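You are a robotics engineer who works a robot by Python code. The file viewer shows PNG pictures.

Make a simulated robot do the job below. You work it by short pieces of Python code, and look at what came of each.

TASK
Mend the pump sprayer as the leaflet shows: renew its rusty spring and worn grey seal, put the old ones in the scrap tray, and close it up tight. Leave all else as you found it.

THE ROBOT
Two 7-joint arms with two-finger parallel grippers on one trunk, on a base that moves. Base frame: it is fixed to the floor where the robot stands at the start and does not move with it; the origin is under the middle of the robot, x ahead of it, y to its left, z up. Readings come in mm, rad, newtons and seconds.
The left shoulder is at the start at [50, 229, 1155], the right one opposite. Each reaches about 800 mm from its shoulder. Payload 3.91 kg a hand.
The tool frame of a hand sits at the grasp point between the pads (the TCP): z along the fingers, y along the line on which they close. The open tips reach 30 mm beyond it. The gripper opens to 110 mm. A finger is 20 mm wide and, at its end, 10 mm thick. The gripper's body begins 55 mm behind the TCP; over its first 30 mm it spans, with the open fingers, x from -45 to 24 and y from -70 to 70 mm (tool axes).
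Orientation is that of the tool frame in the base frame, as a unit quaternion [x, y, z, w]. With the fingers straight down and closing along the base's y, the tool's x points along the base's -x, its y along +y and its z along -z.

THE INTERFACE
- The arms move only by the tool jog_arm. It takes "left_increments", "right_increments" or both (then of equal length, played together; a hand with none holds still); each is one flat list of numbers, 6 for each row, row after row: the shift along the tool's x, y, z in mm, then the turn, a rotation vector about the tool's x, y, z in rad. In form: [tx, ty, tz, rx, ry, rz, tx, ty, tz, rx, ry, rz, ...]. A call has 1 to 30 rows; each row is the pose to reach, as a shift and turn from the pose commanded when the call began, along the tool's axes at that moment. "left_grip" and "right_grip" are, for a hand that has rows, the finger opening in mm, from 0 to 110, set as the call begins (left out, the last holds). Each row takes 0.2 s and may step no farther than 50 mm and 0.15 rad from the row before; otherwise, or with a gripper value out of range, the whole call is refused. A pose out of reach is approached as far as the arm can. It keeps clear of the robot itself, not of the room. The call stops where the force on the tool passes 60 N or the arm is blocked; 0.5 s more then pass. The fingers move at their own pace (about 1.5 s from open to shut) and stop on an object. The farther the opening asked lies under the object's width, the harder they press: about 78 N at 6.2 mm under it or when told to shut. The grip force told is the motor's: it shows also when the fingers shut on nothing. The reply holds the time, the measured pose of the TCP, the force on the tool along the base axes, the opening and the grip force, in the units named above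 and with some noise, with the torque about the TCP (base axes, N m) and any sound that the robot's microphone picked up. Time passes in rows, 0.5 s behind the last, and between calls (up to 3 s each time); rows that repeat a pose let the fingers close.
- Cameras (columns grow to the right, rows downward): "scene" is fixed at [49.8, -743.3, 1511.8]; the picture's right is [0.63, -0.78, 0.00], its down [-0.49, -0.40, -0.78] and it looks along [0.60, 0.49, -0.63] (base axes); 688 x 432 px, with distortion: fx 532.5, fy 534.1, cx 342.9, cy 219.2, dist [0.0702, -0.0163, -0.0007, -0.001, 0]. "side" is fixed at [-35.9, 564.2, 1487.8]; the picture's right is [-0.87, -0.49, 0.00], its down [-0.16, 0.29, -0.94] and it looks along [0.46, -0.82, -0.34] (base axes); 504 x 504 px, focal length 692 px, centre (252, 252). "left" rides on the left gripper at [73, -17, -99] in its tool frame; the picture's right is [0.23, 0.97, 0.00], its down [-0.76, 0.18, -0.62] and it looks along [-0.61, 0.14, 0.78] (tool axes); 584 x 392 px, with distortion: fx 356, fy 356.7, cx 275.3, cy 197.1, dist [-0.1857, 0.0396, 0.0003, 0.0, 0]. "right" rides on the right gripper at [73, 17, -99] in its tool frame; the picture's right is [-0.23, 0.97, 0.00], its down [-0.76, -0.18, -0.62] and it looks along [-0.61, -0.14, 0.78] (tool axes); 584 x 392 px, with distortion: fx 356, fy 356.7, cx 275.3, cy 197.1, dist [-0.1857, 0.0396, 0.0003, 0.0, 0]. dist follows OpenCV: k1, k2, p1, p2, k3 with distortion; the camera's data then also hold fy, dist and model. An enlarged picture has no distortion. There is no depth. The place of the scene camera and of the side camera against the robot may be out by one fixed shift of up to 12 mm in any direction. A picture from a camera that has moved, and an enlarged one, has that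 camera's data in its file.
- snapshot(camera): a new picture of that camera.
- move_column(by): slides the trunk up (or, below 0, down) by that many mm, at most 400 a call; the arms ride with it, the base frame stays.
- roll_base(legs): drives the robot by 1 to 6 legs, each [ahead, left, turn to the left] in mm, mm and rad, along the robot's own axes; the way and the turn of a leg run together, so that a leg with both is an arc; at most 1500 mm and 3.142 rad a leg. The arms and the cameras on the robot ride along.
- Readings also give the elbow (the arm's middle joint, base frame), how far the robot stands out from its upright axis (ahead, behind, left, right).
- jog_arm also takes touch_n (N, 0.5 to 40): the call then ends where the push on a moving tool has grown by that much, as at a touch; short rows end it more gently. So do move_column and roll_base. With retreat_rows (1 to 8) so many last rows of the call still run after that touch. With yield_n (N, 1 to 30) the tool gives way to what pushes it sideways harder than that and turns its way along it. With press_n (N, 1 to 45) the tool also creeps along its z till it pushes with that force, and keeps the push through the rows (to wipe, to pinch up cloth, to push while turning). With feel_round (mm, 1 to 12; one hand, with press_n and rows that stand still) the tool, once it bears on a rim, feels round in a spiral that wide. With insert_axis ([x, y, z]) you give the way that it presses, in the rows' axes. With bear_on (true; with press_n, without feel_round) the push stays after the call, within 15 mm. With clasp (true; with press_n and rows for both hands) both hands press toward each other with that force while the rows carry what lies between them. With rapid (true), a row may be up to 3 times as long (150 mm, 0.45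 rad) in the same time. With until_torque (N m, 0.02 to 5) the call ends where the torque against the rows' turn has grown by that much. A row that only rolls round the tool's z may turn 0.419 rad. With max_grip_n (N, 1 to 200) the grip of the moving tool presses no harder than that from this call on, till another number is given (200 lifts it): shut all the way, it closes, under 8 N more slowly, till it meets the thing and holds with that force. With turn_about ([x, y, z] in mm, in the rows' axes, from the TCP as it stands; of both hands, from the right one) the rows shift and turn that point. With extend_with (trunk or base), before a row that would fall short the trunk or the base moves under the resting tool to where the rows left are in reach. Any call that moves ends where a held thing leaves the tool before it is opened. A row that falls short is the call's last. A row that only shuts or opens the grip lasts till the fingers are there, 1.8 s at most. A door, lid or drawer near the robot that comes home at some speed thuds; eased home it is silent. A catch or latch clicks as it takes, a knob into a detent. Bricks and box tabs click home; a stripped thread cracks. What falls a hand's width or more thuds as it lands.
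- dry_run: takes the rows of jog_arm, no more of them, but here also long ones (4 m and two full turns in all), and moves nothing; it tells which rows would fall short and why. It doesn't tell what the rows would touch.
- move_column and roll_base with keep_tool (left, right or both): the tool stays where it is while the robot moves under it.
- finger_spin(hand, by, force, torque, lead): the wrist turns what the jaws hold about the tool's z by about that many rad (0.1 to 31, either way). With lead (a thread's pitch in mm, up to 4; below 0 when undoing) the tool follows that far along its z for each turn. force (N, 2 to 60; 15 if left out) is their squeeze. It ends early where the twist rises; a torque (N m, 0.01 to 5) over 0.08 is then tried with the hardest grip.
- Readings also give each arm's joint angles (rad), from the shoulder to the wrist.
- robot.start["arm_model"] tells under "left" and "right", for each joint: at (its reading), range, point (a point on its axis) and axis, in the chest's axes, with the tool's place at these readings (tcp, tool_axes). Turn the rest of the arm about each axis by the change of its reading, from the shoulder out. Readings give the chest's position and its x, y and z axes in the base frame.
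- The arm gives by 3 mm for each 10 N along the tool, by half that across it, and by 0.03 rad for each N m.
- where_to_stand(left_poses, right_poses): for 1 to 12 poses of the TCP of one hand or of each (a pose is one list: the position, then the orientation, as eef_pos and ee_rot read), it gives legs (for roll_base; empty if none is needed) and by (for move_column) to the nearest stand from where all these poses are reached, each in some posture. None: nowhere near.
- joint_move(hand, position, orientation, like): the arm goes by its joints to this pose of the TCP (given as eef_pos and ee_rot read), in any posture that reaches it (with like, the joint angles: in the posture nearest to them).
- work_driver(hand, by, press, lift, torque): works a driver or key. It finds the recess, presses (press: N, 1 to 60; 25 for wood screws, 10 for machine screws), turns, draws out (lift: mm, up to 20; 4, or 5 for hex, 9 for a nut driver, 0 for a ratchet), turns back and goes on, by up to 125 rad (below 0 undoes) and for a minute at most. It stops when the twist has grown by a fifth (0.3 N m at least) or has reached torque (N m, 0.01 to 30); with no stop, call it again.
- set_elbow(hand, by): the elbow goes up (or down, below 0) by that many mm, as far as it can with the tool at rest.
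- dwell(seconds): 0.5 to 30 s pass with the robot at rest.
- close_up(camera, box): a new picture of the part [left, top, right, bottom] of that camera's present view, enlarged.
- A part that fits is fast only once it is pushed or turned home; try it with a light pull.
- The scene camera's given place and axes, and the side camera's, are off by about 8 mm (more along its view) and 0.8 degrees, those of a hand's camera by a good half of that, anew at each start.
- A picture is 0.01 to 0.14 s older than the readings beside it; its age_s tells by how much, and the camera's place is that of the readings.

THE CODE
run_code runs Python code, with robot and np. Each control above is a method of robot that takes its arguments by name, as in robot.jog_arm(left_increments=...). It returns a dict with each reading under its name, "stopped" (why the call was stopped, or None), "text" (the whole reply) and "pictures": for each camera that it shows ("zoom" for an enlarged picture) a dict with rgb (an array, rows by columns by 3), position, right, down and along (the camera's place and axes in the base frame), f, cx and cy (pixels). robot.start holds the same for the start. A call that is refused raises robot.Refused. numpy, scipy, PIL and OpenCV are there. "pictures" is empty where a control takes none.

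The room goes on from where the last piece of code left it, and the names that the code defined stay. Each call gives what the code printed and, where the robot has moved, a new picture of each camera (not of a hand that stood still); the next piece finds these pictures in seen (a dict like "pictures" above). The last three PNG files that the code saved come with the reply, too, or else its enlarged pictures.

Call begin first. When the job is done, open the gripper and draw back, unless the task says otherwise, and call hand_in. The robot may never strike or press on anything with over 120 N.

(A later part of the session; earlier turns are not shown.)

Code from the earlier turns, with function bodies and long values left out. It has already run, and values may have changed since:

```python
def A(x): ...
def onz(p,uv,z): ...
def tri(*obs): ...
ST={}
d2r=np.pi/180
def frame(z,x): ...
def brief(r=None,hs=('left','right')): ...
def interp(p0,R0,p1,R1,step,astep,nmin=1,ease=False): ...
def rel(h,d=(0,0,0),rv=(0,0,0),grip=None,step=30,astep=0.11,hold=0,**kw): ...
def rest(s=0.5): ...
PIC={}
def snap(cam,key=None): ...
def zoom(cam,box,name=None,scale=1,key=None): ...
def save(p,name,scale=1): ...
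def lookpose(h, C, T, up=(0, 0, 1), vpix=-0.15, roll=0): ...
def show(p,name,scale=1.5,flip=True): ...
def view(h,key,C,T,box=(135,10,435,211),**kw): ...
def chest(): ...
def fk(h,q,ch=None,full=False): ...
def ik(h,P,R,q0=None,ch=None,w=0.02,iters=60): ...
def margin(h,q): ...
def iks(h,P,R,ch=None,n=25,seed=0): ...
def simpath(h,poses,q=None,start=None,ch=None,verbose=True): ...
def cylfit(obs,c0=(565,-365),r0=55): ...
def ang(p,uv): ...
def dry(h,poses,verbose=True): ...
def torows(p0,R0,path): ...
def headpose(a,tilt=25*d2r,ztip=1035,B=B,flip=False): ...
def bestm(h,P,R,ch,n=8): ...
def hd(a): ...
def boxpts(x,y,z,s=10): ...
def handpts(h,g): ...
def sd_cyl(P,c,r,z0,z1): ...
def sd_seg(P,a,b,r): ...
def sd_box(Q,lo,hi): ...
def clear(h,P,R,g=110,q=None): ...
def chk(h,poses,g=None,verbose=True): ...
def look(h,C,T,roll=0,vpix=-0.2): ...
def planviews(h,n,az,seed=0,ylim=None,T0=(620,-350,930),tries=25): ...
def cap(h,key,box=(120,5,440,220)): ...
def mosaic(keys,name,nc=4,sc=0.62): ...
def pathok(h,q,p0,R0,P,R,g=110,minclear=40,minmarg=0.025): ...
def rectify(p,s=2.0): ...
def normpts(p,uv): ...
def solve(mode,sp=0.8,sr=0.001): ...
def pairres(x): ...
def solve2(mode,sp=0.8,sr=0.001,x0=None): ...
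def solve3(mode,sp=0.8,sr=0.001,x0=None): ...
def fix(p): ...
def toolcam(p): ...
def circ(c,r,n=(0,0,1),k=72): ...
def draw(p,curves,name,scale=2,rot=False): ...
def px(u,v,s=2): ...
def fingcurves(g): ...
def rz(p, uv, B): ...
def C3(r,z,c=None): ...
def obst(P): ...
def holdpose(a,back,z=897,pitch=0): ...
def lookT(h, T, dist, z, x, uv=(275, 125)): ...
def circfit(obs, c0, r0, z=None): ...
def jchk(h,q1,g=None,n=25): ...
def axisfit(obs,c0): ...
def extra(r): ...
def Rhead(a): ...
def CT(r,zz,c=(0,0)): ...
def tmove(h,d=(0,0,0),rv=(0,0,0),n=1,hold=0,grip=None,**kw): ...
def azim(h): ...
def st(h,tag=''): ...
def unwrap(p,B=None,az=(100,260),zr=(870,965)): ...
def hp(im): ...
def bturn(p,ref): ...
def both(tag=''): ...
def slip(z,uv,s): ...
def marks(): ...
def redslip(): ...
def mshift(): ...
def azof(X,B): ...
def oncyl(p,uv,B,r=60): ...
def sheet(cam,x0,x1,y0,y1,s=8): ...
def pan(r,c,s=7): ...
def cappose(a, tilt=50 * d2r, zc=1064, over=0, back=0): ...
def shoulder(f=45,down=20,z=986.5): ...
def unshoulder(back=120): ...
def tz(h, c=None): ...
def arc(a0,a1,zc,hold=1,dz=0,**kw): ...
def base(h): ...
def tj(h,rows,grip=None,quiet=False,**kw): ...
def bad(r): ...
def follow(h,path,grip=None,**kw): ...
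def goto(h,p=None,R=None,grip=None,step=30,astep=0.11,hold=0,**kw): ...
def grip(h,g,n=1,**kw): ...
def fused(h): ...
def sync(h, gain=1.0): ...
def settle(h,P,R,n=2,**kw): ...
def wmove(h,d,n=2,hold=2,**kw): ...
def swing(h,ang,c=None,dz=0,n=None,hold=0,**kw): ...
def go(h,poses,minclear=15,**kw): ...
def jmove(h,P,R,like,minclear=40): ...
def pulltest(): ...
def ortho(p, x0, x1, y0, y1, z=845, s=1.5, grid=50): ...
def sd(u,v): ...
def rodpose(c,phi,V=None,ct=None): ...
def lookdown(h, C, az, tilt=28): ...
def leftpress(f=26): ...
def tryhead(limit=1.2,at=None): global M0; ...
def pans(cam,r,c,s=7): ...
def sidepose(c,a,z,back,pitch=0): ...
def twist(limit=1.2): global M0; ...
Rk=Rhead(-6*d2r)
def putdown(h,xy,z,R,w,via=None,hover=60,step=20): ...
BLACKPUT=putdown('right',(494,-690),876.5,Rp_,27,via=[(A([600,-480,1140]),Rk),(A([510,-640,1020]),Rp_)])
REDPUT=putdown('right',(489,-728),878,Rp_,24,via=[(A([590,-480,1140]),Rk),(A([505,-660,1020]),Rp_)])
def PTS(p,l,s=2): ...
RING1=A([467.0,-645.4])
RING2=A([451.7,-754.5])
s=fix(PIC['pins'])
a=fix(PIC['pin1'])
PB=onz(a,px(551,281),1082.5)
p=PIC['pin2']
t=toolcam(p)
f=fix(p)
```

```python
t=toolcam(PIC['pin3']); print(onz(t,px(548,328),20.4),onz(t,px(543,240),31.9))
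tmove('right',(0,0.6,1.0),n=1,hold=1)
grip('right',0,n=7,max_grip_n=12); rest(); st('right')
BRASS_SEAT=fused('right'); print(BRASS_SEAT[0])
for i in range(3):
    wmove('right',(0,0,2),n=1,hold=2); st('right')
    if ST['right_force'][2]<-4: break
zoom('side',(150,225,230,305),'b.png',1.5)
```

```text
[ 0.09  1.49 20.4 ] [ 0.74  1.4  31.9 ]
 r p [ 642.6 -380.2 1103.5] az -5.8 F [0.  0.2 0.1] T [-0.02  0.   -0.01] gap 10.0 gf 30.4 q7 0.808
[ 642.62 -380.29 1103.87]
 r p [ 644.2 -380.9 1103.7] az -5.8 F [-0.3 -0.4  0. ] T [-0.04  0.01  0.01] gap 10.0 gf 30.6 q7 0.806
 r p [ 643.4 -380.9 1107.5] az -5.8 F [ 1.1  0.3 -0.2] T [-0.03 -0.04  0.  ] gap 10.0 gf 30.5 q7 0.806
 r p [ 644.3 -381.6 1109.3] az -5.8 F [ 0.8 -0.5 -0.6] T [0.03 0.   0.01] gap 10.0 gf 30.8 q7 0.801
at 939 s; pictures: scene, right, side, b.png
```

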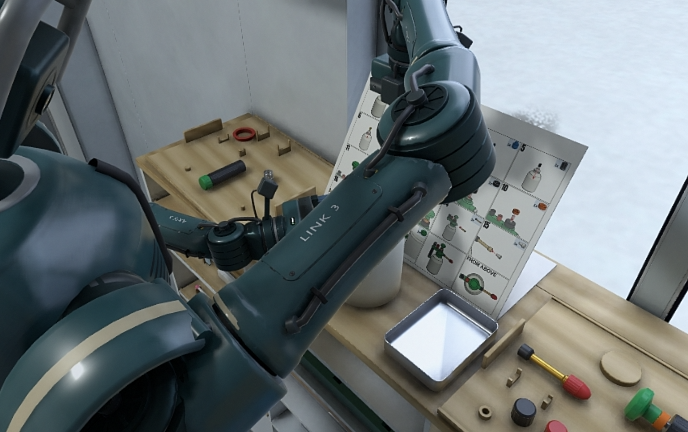

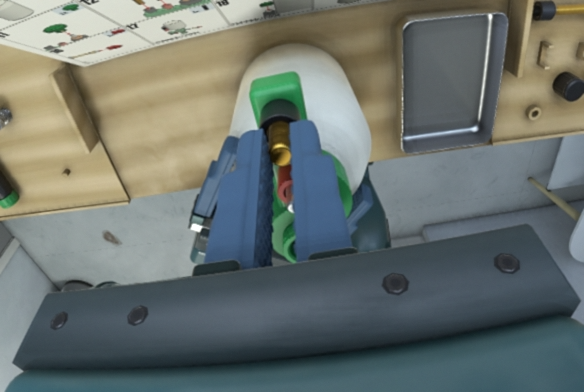

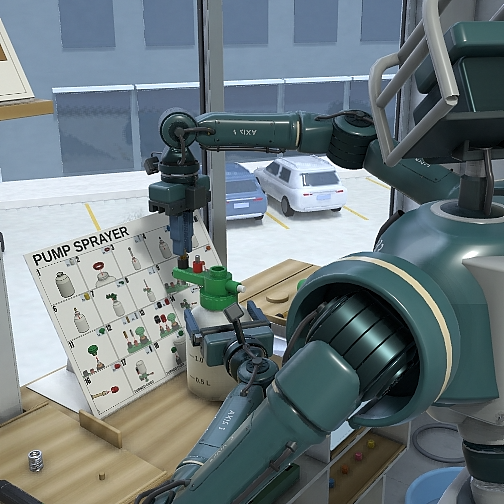

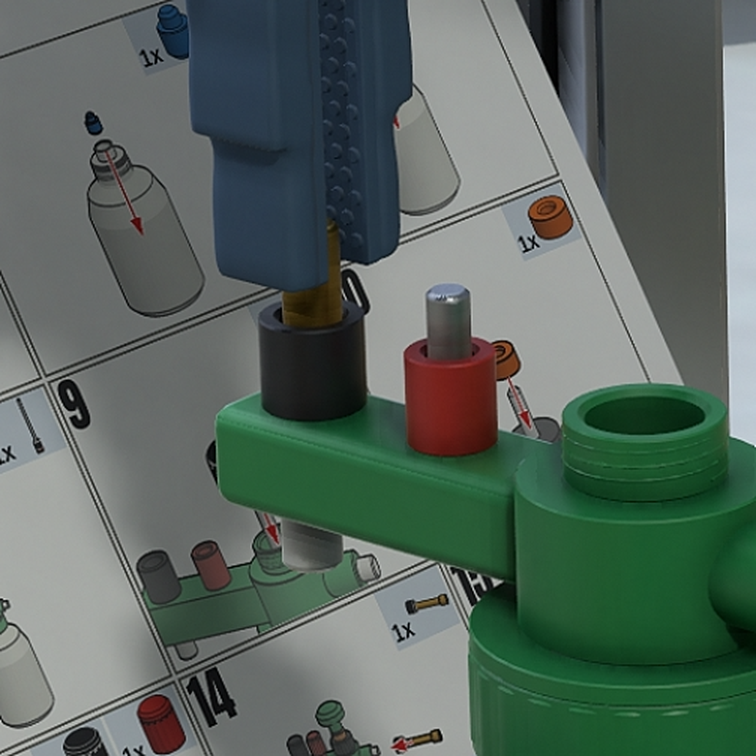

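```python
r=wmove('right',(0,0,30),n=10,hold=1,touch_n=4); st('right')
s=zoom('side',(150,215,230,295),'b.png',1.5,key='brassS')
p=zoom('right',(190,50,390,184),'a.png',2,key='brassH')
```

```text
r p [ 644.5 -380.2 1139.3] az -5.8 F [-0.1  0.6 -0.8] T [-0.01 -0.01  0.  ] gap 10.0 gf 31.0 q7 0.771
at 942 s; pictures: scene, right, side, b.png, a.png
```

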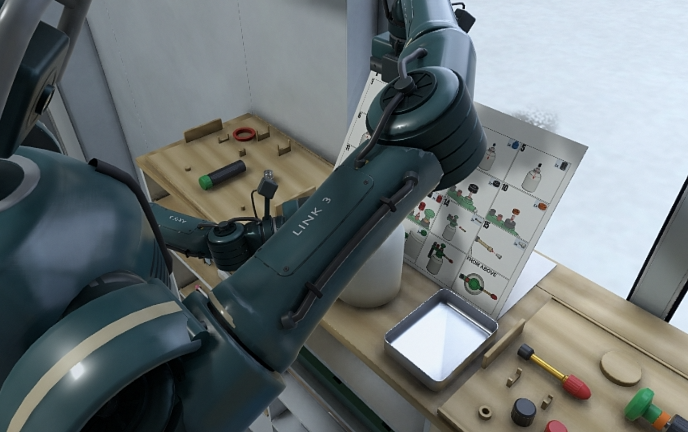

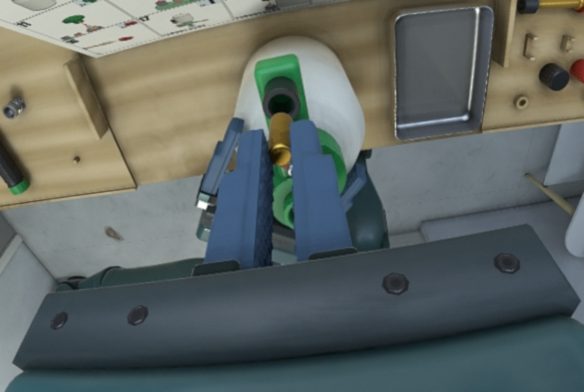

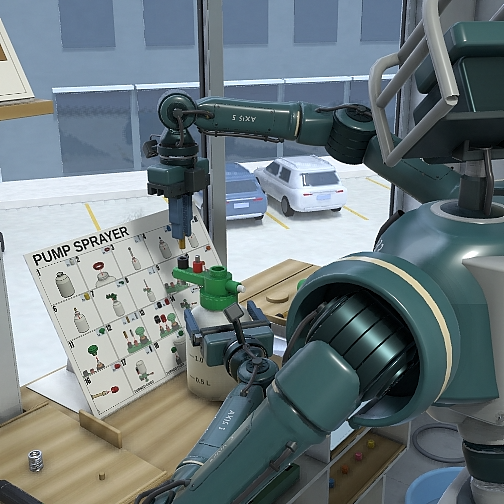

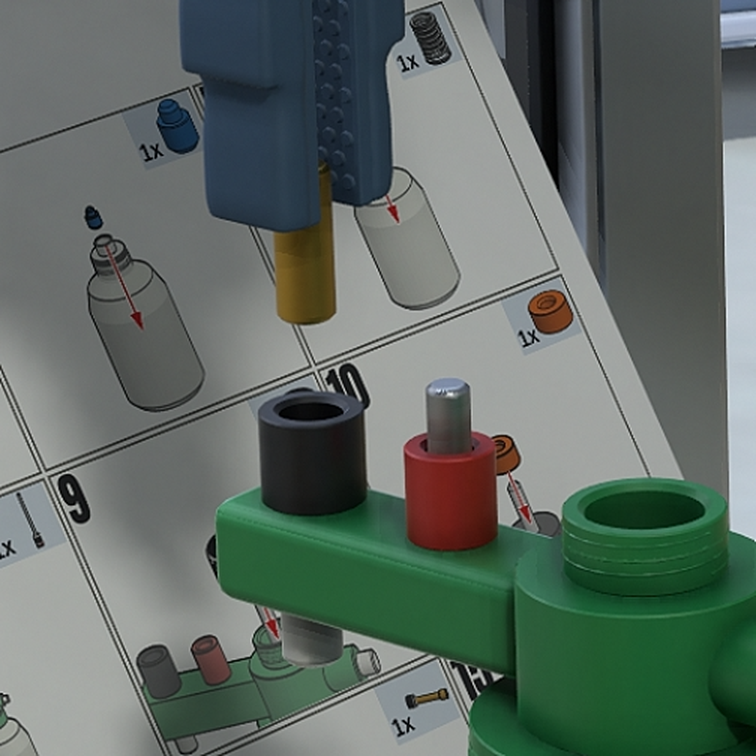

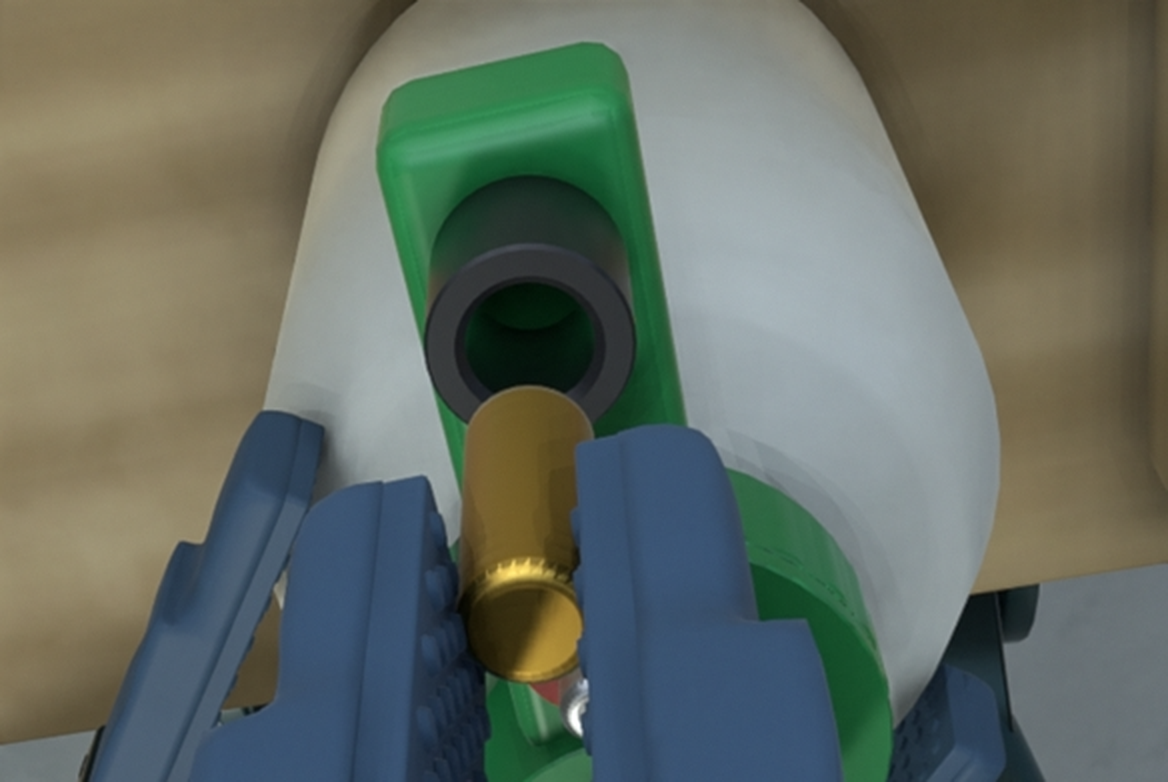

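```python
print(BLACKPUT,REDPUT,RING1,RING2)
t=toolcam(PIC['brassH'])
print('top',onz(t,px(524,628),19.5),'bottom',circfit(PTS(t,[(528,385),(490,397),(470,418),(565,397),(586,420)]),(0,0),5.5,49))
Rp=Rhead(-6*d2r)
path=[(A([640,-400,1170]),Rp),(A([520,-600,1100]),Rp),(A([*RING2[:2],990]),Rp)]
print(chk('right',path)); dry('right',path+[(A([*RING2[:2],895]),Rp)])
```

```text
(array([ 494.1 , -688.84,  878.98]), array([[ 0.99, -0.14,  0.  ],
       [-0.14, -0.99,  0.  ],
       [ 0.  , -0.  , -1.  ]])) (array([ 490.7 , -729.24,  880.37]), array([[ 0.99, -0.13, -0.  ],
       [-0.13, -0.99, -0.  ],
       [-0.  ,  0.  , -1.  ]])) [ 467.  -645.4] [ 451.7 -754.5]
top [ 0.39 -0.19 19.5 ] bottom (array([-0.03,  0.15,  5.46]), array([ 0.04, -0.03,  0.01, -0.04,  0.01]))
  chk [ 640. -400. 1170.] clear 105 fing/collar ikerr 0 [ 2.05  0.1  -1.79  0.88 -1.09  1.75  0.73]
  chk [ 520. -600. 1100.] clear 105 fing/collar ikerr 0 [ 2.12  0.89 -1.88  1.7  -1.22  1.65  0.73]
  chk [ 452. -754.  990.] clear 112 fing/table ikerr 0 [ 2.03  1.35 -2.02  1.78 -1.48  1.54  0.37]
104.52104050701995
dry: every row is in reach
at 942 s; pictures: scene, side
```

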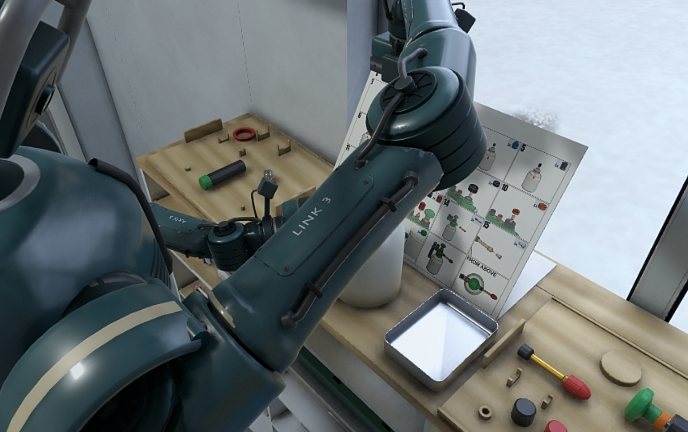

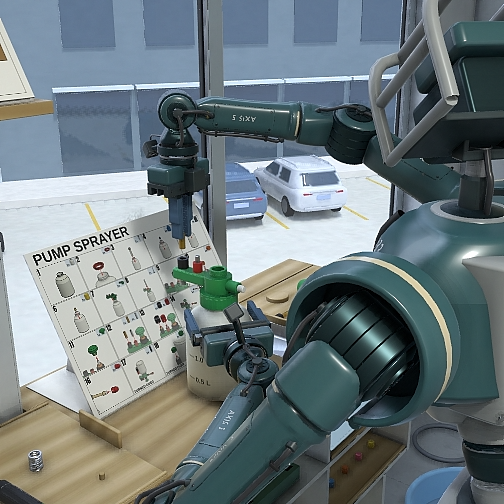

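```python
go('right',path,step=25)
settle('right',A([*RING2[:2],930]),Rp,step=12)
p=zoom('right',(190,30,390,164),'a.png',2,key='ring2')
zoom('scene',(460,370,560,432),'b.png',1.5)
```

```text
at 951 s; pictures: scene, right, side, a.png, b.png
```

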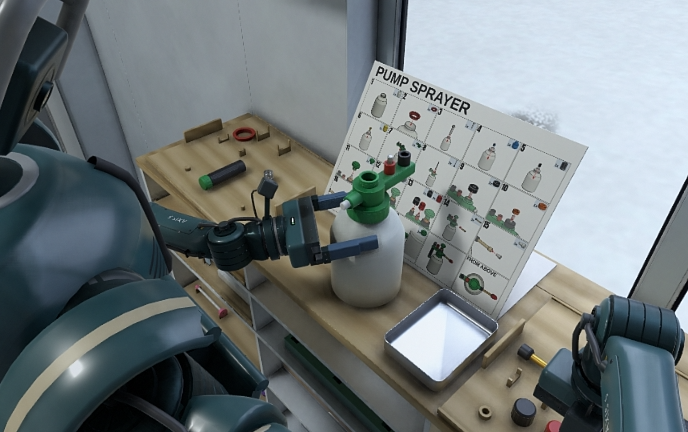

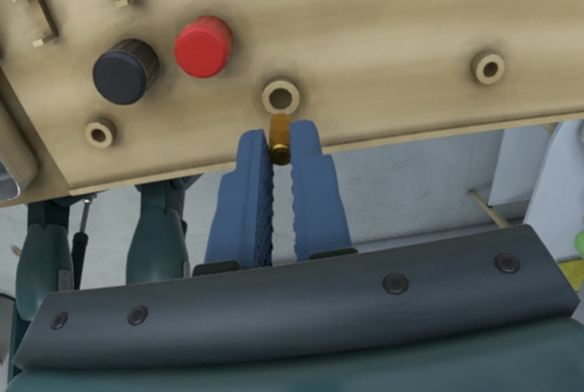

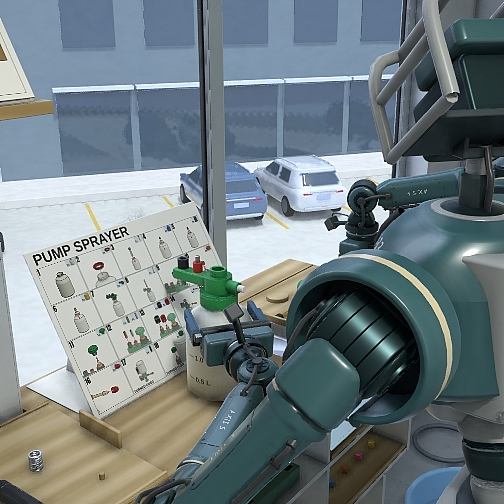

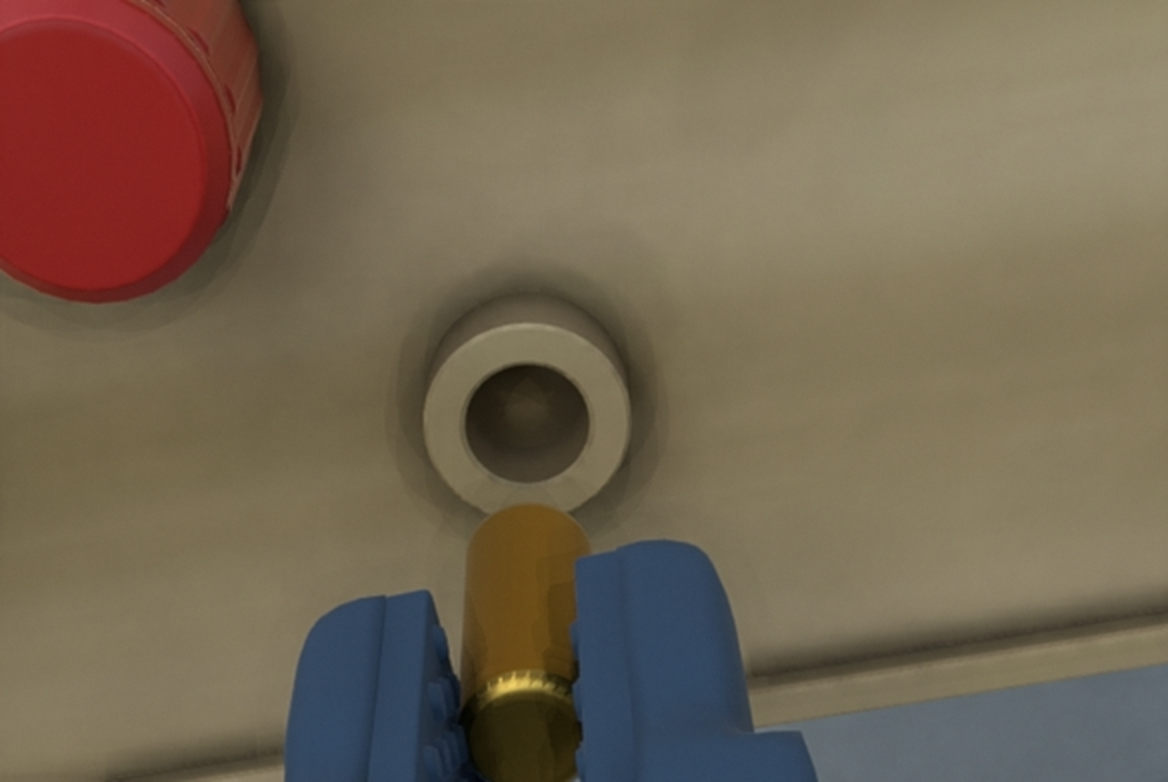

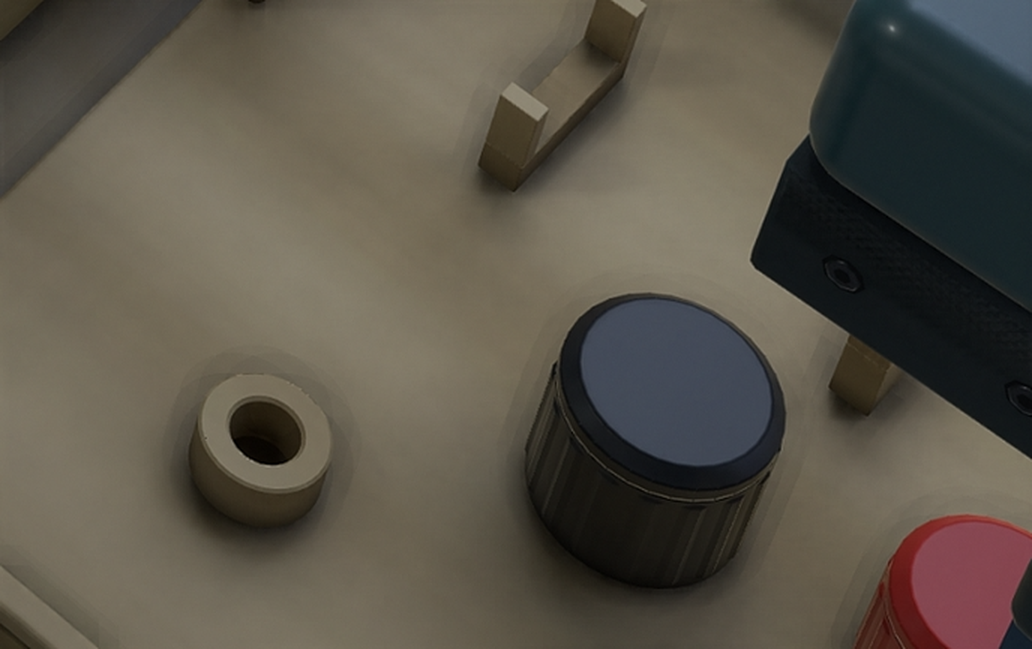

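```python
t=toolcam(PIC['ring2']); zt=fused('right')[0][2]; print(zt)
c,res=circfit(PTS(t,[(465,423),(590,423),(527,363),(527,484),(483,380),(571,466),(571,380),(483,466)]),(0,0),6,zt-855); print(c,res)
tmove('right',(c[0],c[1],17),n=4,hold=2)
p=zoom('right',(220,60,340,141),'a.png',2,key='ring2b'); st('right')
```

```text
930.2958994649584
[0.87 0.49 6.15] [-0.08 -0.03  0.02  0.08  0.06 -0.01 -0.02 -0.02]
 r p [ 450.3 -755.9  912.2] az -5.8 F [ 0.5 -0.1 -0.6] T [-0.02  0.05 -0.05] gap 10.0 gf 30.3 q7 0.38
at 952 s; pictures: scene, right, side, a.png
```

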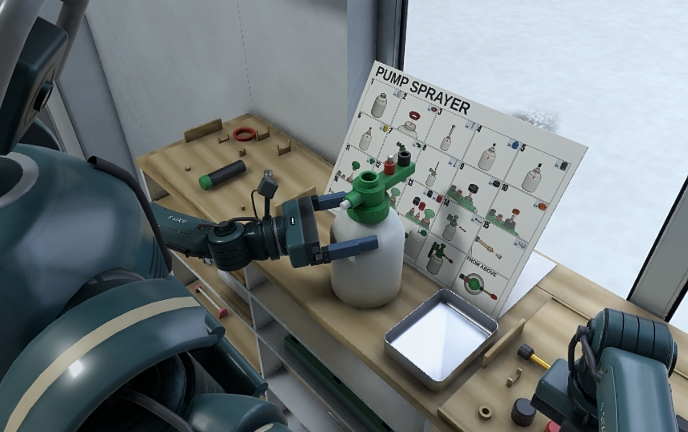

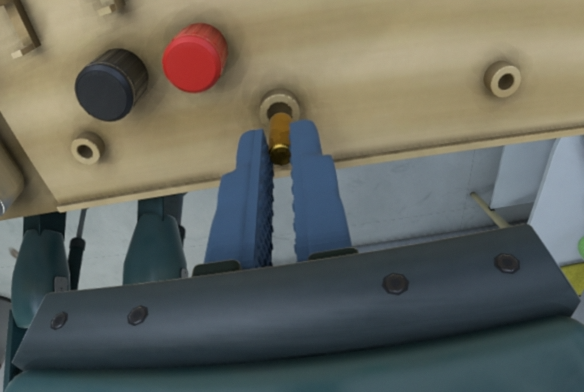

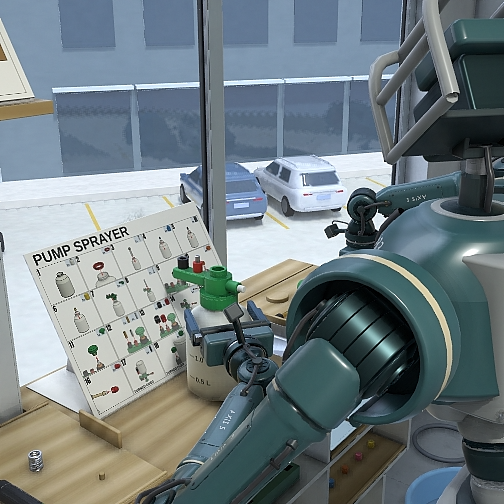

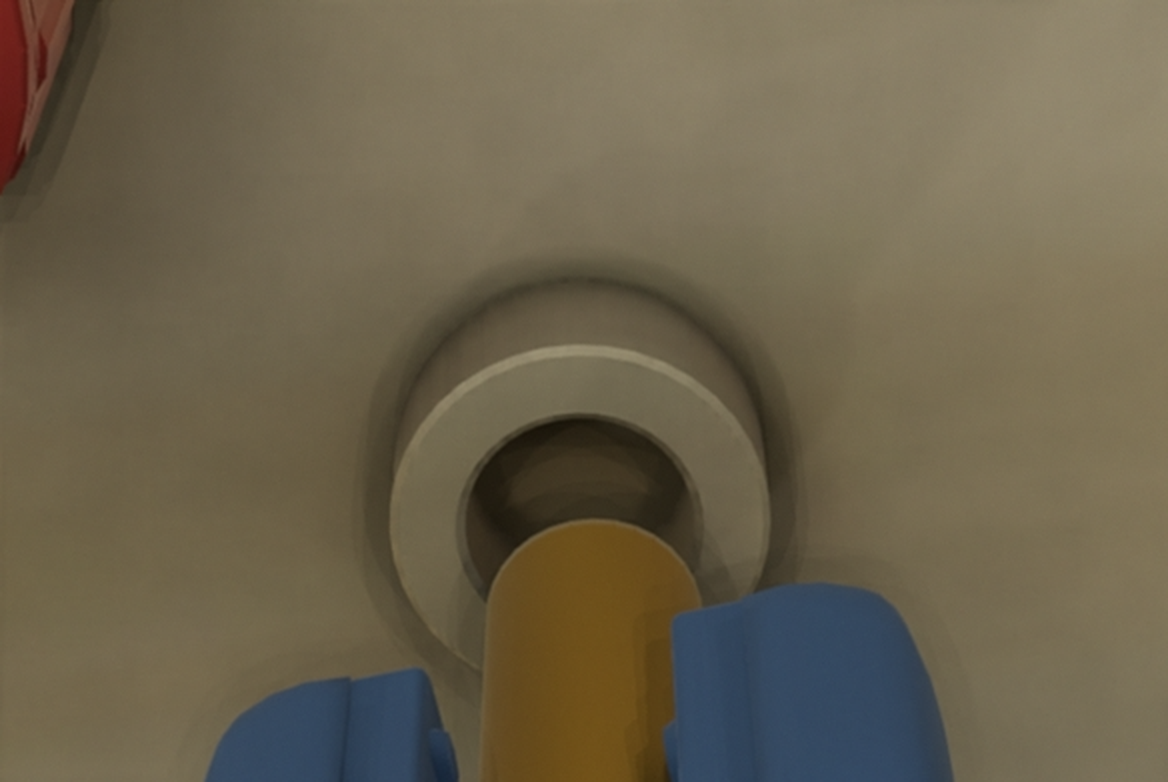

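```python
t=toolcam(PIC['ring2b']); zt=fused('right')[0][2]; print(zt)
c,res=circfit(PTS(t,[(390,520),(770,520),(580,344),(445,398),(715,398),(420,615)]),(0,0),10,zt-855); print(c,res)
cp,res=circfit(PTS(t,[(590,519),(540,534),(500,572),(645,533),(690,577)]),(0,0),5.5,49); print(cp,res)
d=c[:2]-cp[:2]
tmove('right',(d[0],d[1],4),n=2,hold=2)
r=tmove('right',(0,0,19),n=19,touch_n=2,quiet=True); rest(); st('right',str(r['stopped'])); print(fused('right')[0])
p=zoom('right',(220,60,340,141),'a.png',2)
```

```text
911.8036572895091
[ 1.27 -0.11 10.06] [ 0.01  0.03  0.04 -0.02 -0.05 -0.01]
[-0.1   0.27  5.4 ] [ 0.06 -0.02  0.   -0.05  0.01]
stopped in row 13 (right hand): the force on the tool changed by as much as was asked; the commanded pose now lies on the row's line, as far along as the tool got r p [ 454.  -753.8  897.7] az -6.0 F [-1.4  0.5 -1. ] T [ 0.02  0.08 -0.01] gap 10.0 gf 30.9 q7 0.38
[ 453.78 -754.37  897.49]
at 957 s; pictures: scene, right, side, a.png
```

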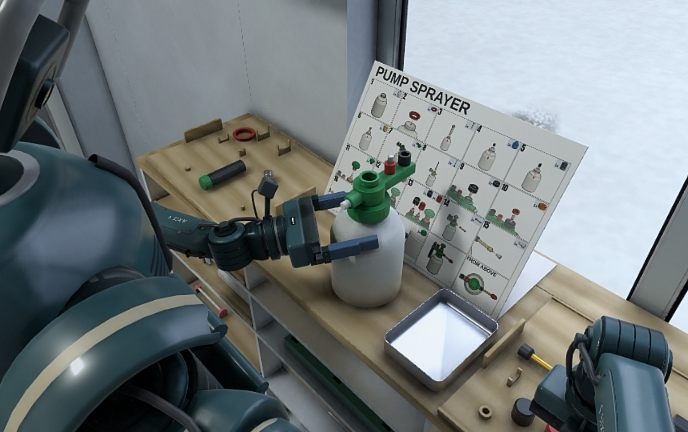

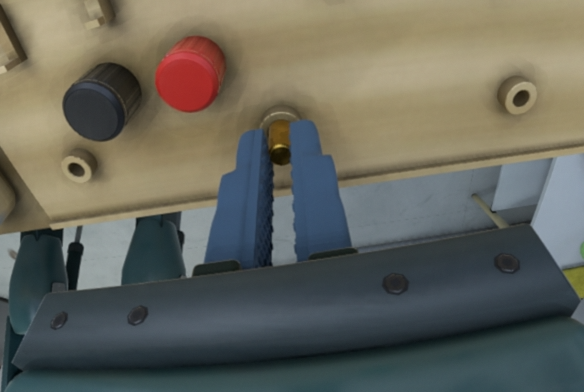

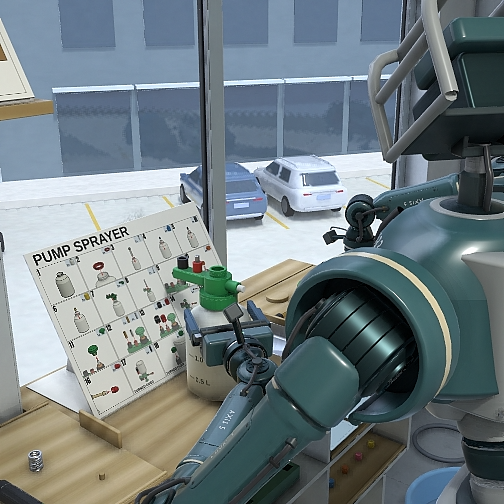

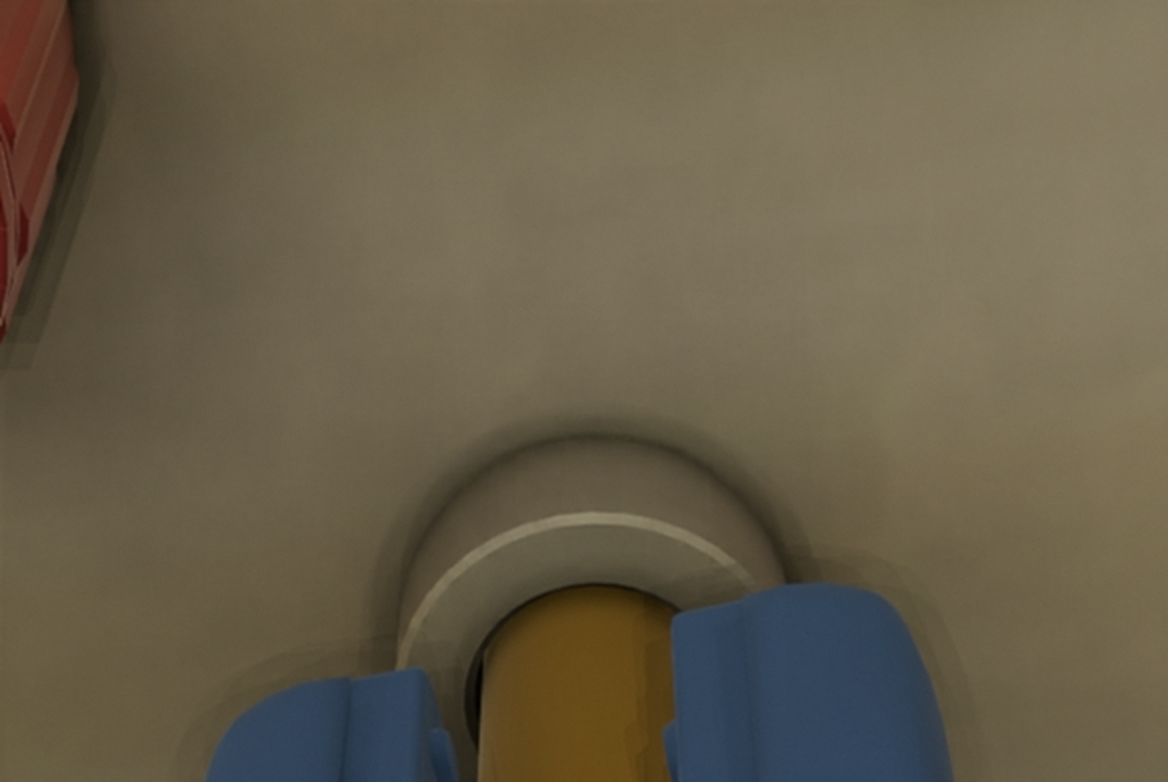

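```python
tmove('right',(-0.7,0,0),n=1,hold=1)
r=tmove('right',(0,0,6),n=8,touch_n=2.5,quiet=True); rest(); st('right',str(r['stopped'])[:20]); BRASSPUT=fused('right'); print(BRASSPUT[0])
grip('right',14,n=5,max_grip_n=6); grip('right',22,n=3); wmove('right',(0,0,40),n=5,hold=1)
p=zoom('right',(190,30,390,164),'b.png',1.5)
PG=A([609.8,-376.3])
go('right',[(A([*RING2[:2],990]),Rp),(A([520,-600,1120]),Rp),(A([PG[0],PG[1]-20,1160]),Rp)],step=35)
settle('right',A([PG[0],PG[1],1120]),Rk,step=12)
p=zoom('right',(190,60,390,194),'a.png',2,key='gp1')
```

```text
stopped in row 3 (ri r p [ 452.6 -754.8  897.5] az -6.0 F [-0.3  0.4 -1.6] T [ 0.02 -0.06 -0.01] gap 10.0 gf 30.1 q7 0.384
[ 453.11 -755.12  897.5 ]
at 972 s; pictures: scene, right, side, b.png, a.png
```

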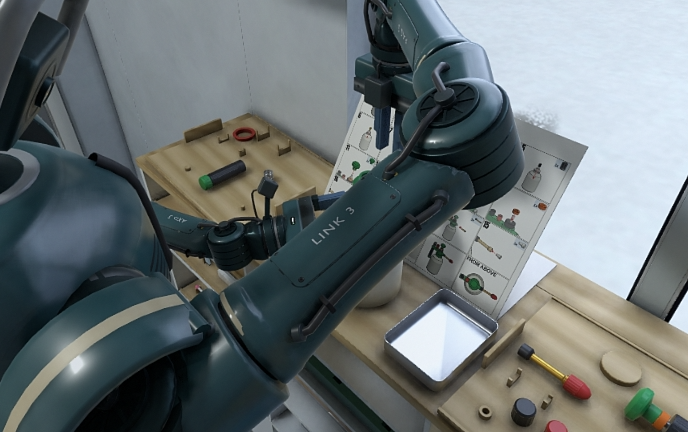

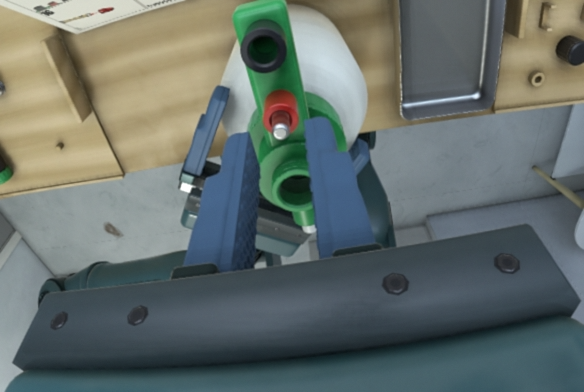

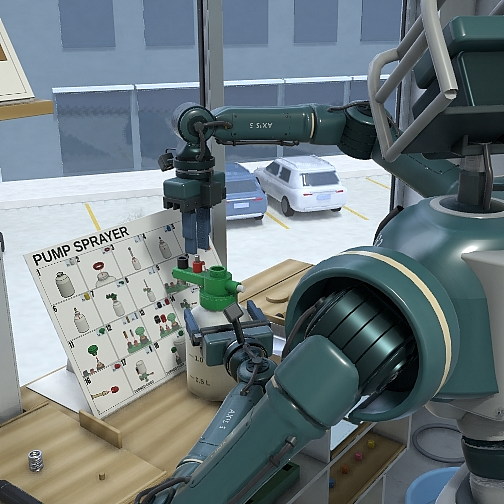

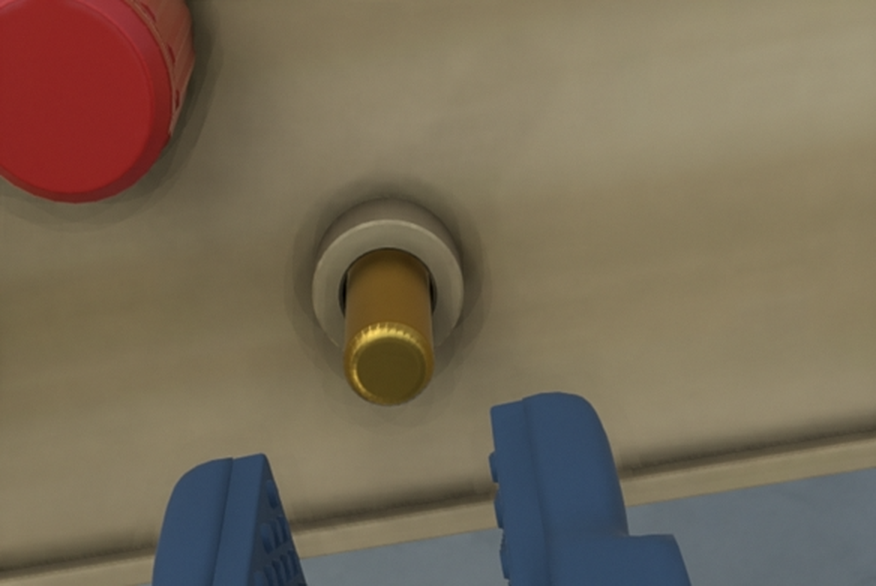

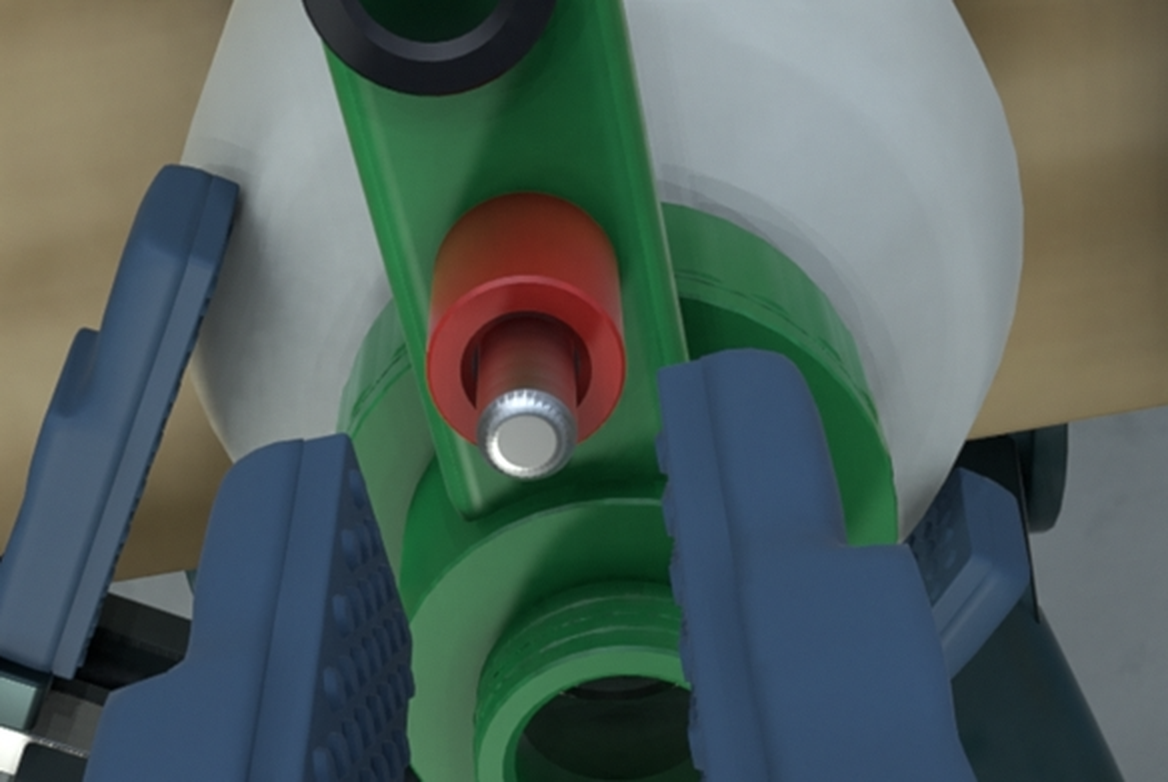

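```python
t=toolcam(PIC['gp1']); zt=fused('right')[0][2]; c=onz(t,px(526,372),zt-1071); print(zt,c,onz(t,px(526,441),zt-1082.5))
r=tmove('right',(c[0],c[1],zt-1102.5),n=9,touch_n=2); rest(); st('right')
grip('right',0,n=7,max_grip_n=12); rest(); st('right')
GREY_SEAT=fused('right'); print(GREY_SEAT[0])
r=wmove('right',(0,0,36),n=14,hold=1,touch_n=4); st('right')
s=zoom('side',(160,215,240,295),'b.png',1.5,key='greyS')
p=zoom('right',(220,70,340,151),'a.png',2,key='greyH')
```

```text
1120.7234549923585 [ 0.91  0.28 49.72] [ 0.69  0.16 38.22]
 r p [ 611.1 -376.1 1101.8] az -6.3 F [-0.5  0.   0.4] T [0.02 0.01 0.  ] gap 21.5 gf 0.0 q7 0.949
 r p [ 611.  -375.9 1101.9] az -6.3 F [-0.4  0.   0.5] T [-0.01  0.    0.02] gap 7.3 gf 12.3 q7 0.951
[ 611.41 -376.07 1101.8 ]
 r p [ 610.5 -376.2 1138.4] az -6.3 F [-0.1 -0.6  0. ] T [ 0.02 -0.01 -0.02] gap 7.3 gf 12.0 q7 0.927
at 981 s; pictures: scene, right, side, b.png, a.png
```

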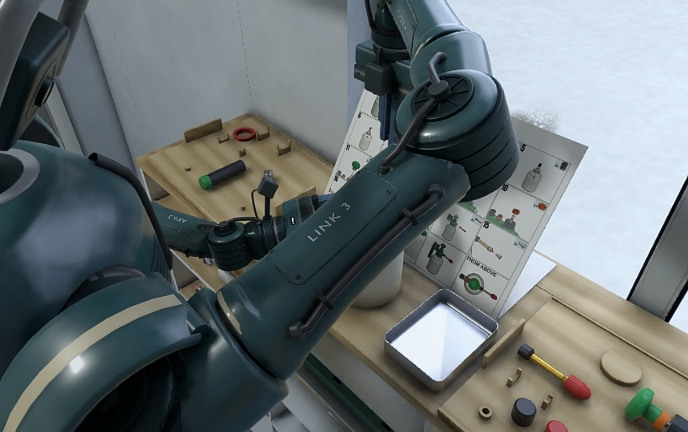

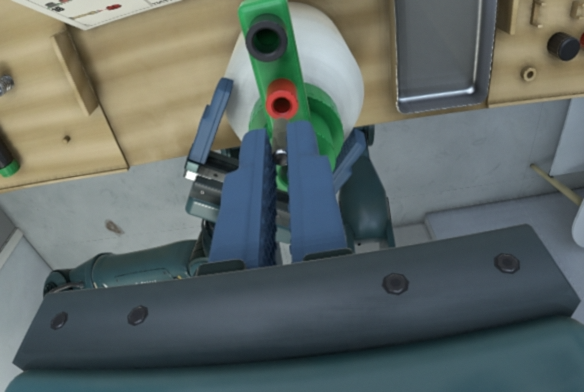

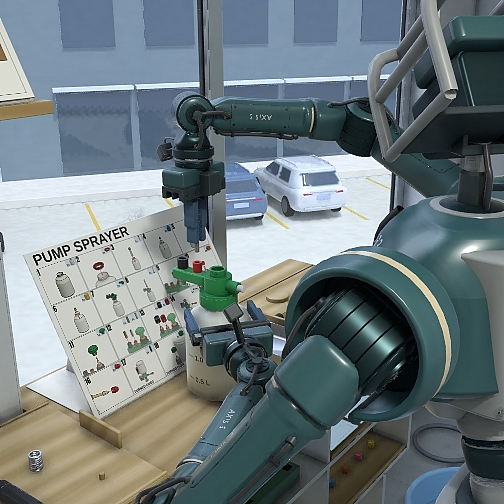

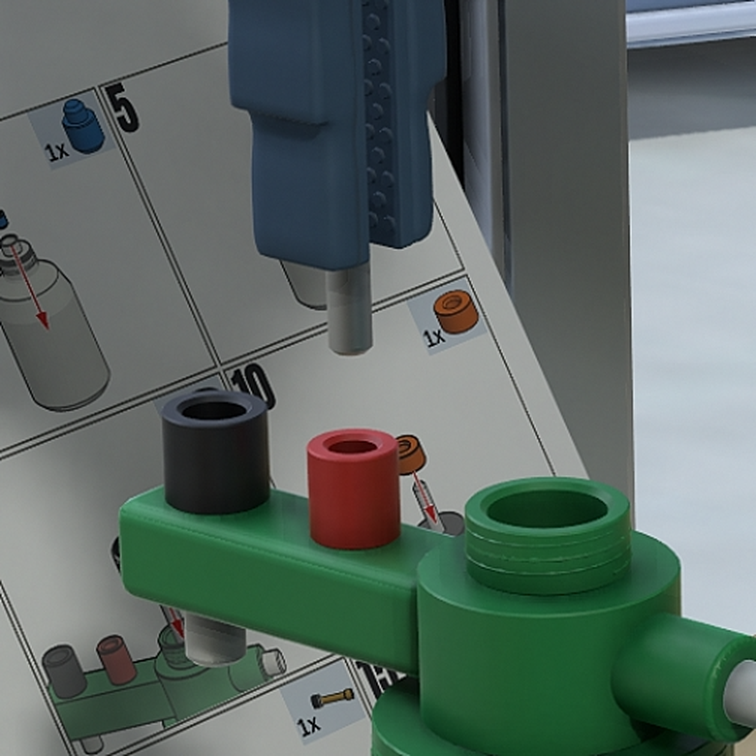

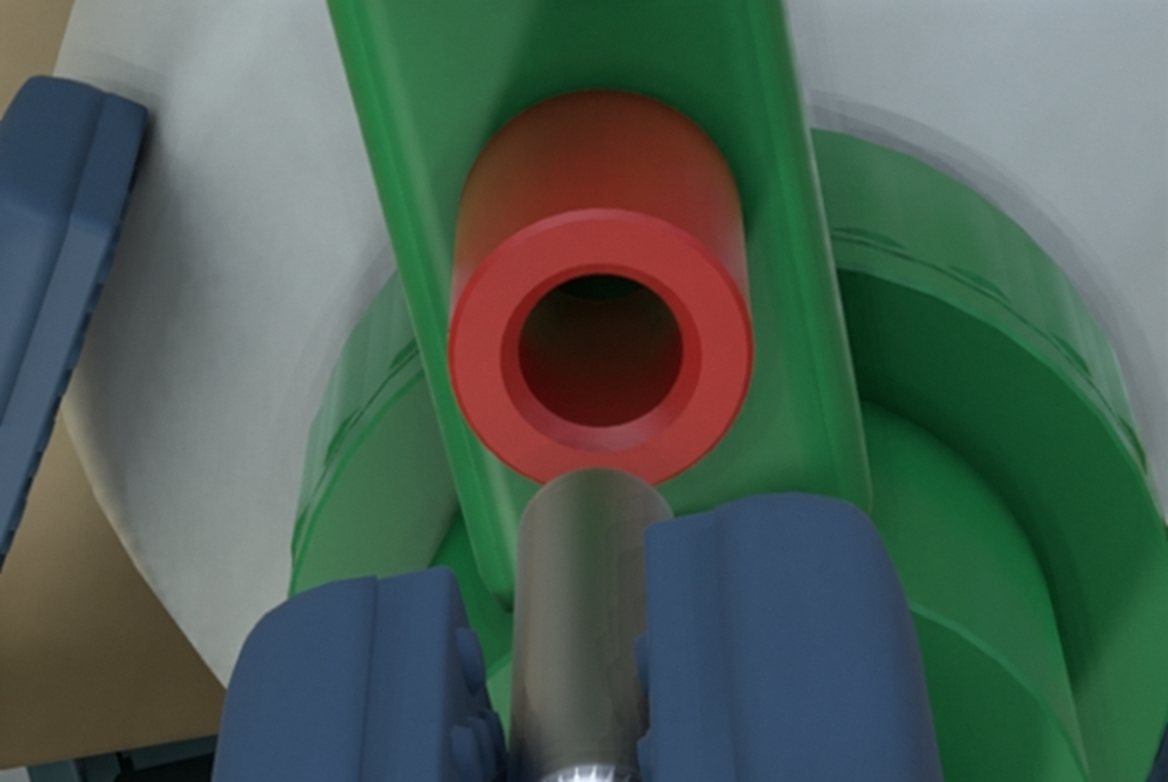

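```python
t=toolcam(PIC['greyH'])
for zz in (47,48,49): print(circfit(PTS(t,[(598,467),(555,479),(523,514),(640,479),(668,506)]),(0,0),4,zz))
go('right',[(A([610,-400,1170]),Rp),(A([520,-560,1100]),Rp),(A([*RING1[:2],990]),Rp)],step=30)
settle('right',A([RING1[0]+1,RING1[1],915]),Rp,step=12)
p=zoom('right',(220,60,340,141),'a.png',2,key='ring1')
```

```text
(array([-0.14,  0.42,  4.02]), array([ 0.03, -0.01,  0.  , -0.02,  0.01]))
(array([-0.65,  0.32,  4.04]), array([ 0.03, -0.01,  0.  , -0.02,  0.01]))
(array([-1.16,  0.22,  4.07]), array([ 0.03, -0.01,  0.  , -0.02,  0.01]))
at 989 s; pictures: scene, right, side, a.png
```

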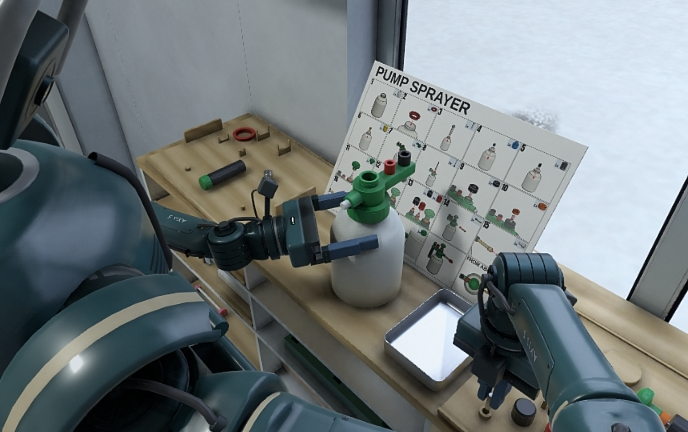

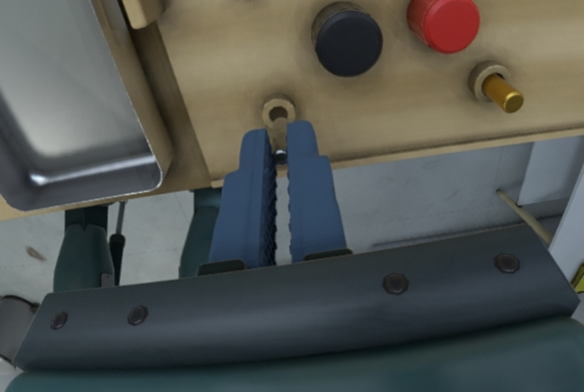

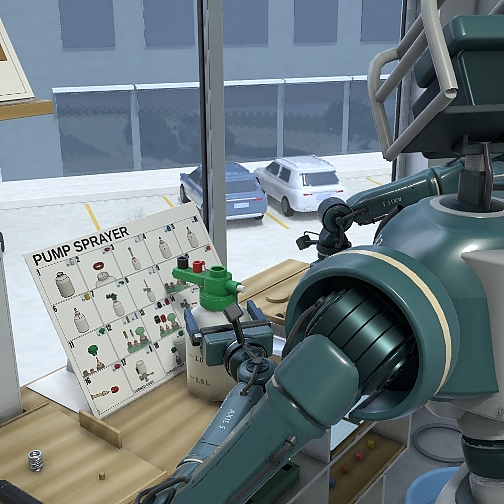

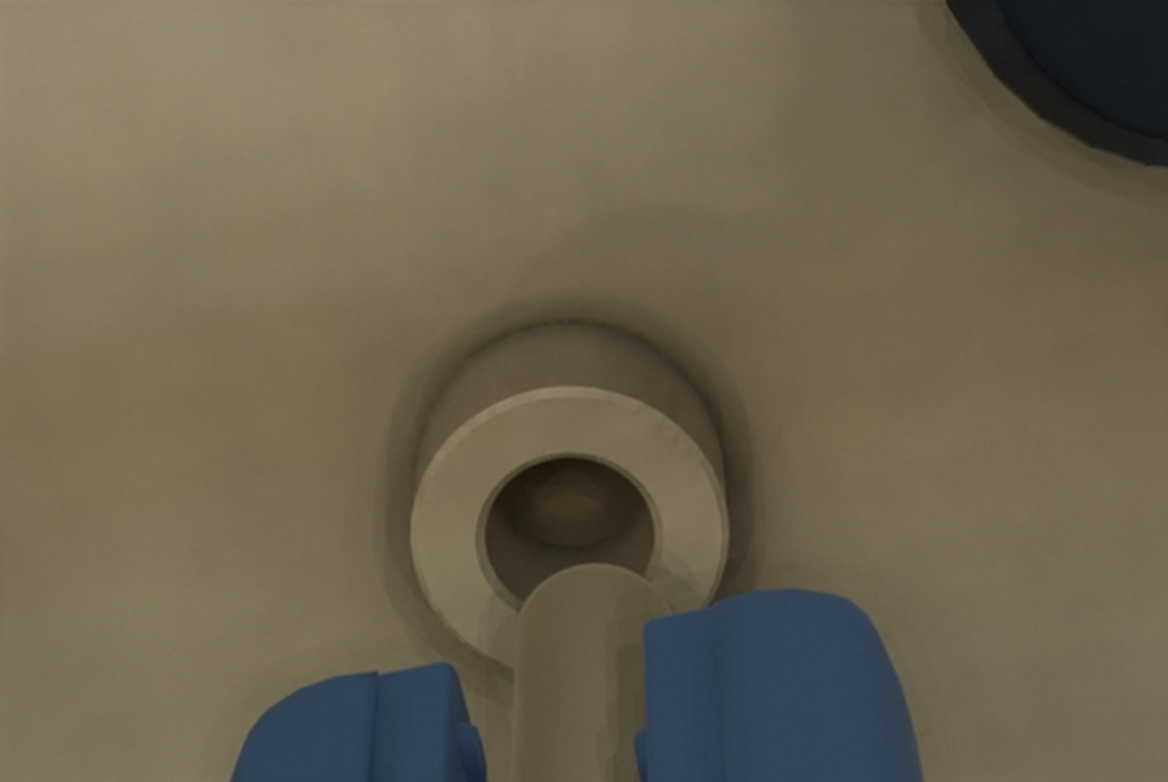

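```python
t=toolcam(PIC['ring1']); zt=fused('right')[0][2]; print(zt)
c,res=circfit(PTS(t,[(410,535),(730,535),(570,385),(455,430),(686,432),(440,620)]),(0,0),10,zt-854); print(c,res)
d=c[:2]-A([-0.2,0.4])
tmove('right',(d[0],d[1],8),n=3,hold=2)
r=tmove('right',(0,0,16),n=16,touch_n=2,quiet=True); rest(); st('right',str(r['stopped'])[:20]); GREYPUT=fused('right'); print(GREYPUT[0])
p=zoom('right',(220,60,340,141),'a.png',2)
```

```text
915.3094621084763
[-1.37 -1.23  8.75] [-0.02  0.02  0.01  0.01 -0.03  0.  ]
stopped in row 6 (ri r p [ 467.4 -644.   903.9] az -6.0 F [ 0.  -0.2  0.1] T [ 0.   -0.01 -0.01] gap 7.3 gf 12.0 q7 0.747
[ 467.39 -644.97  903.37]
at 992 s; pictures: scene, right, side, a.png
```

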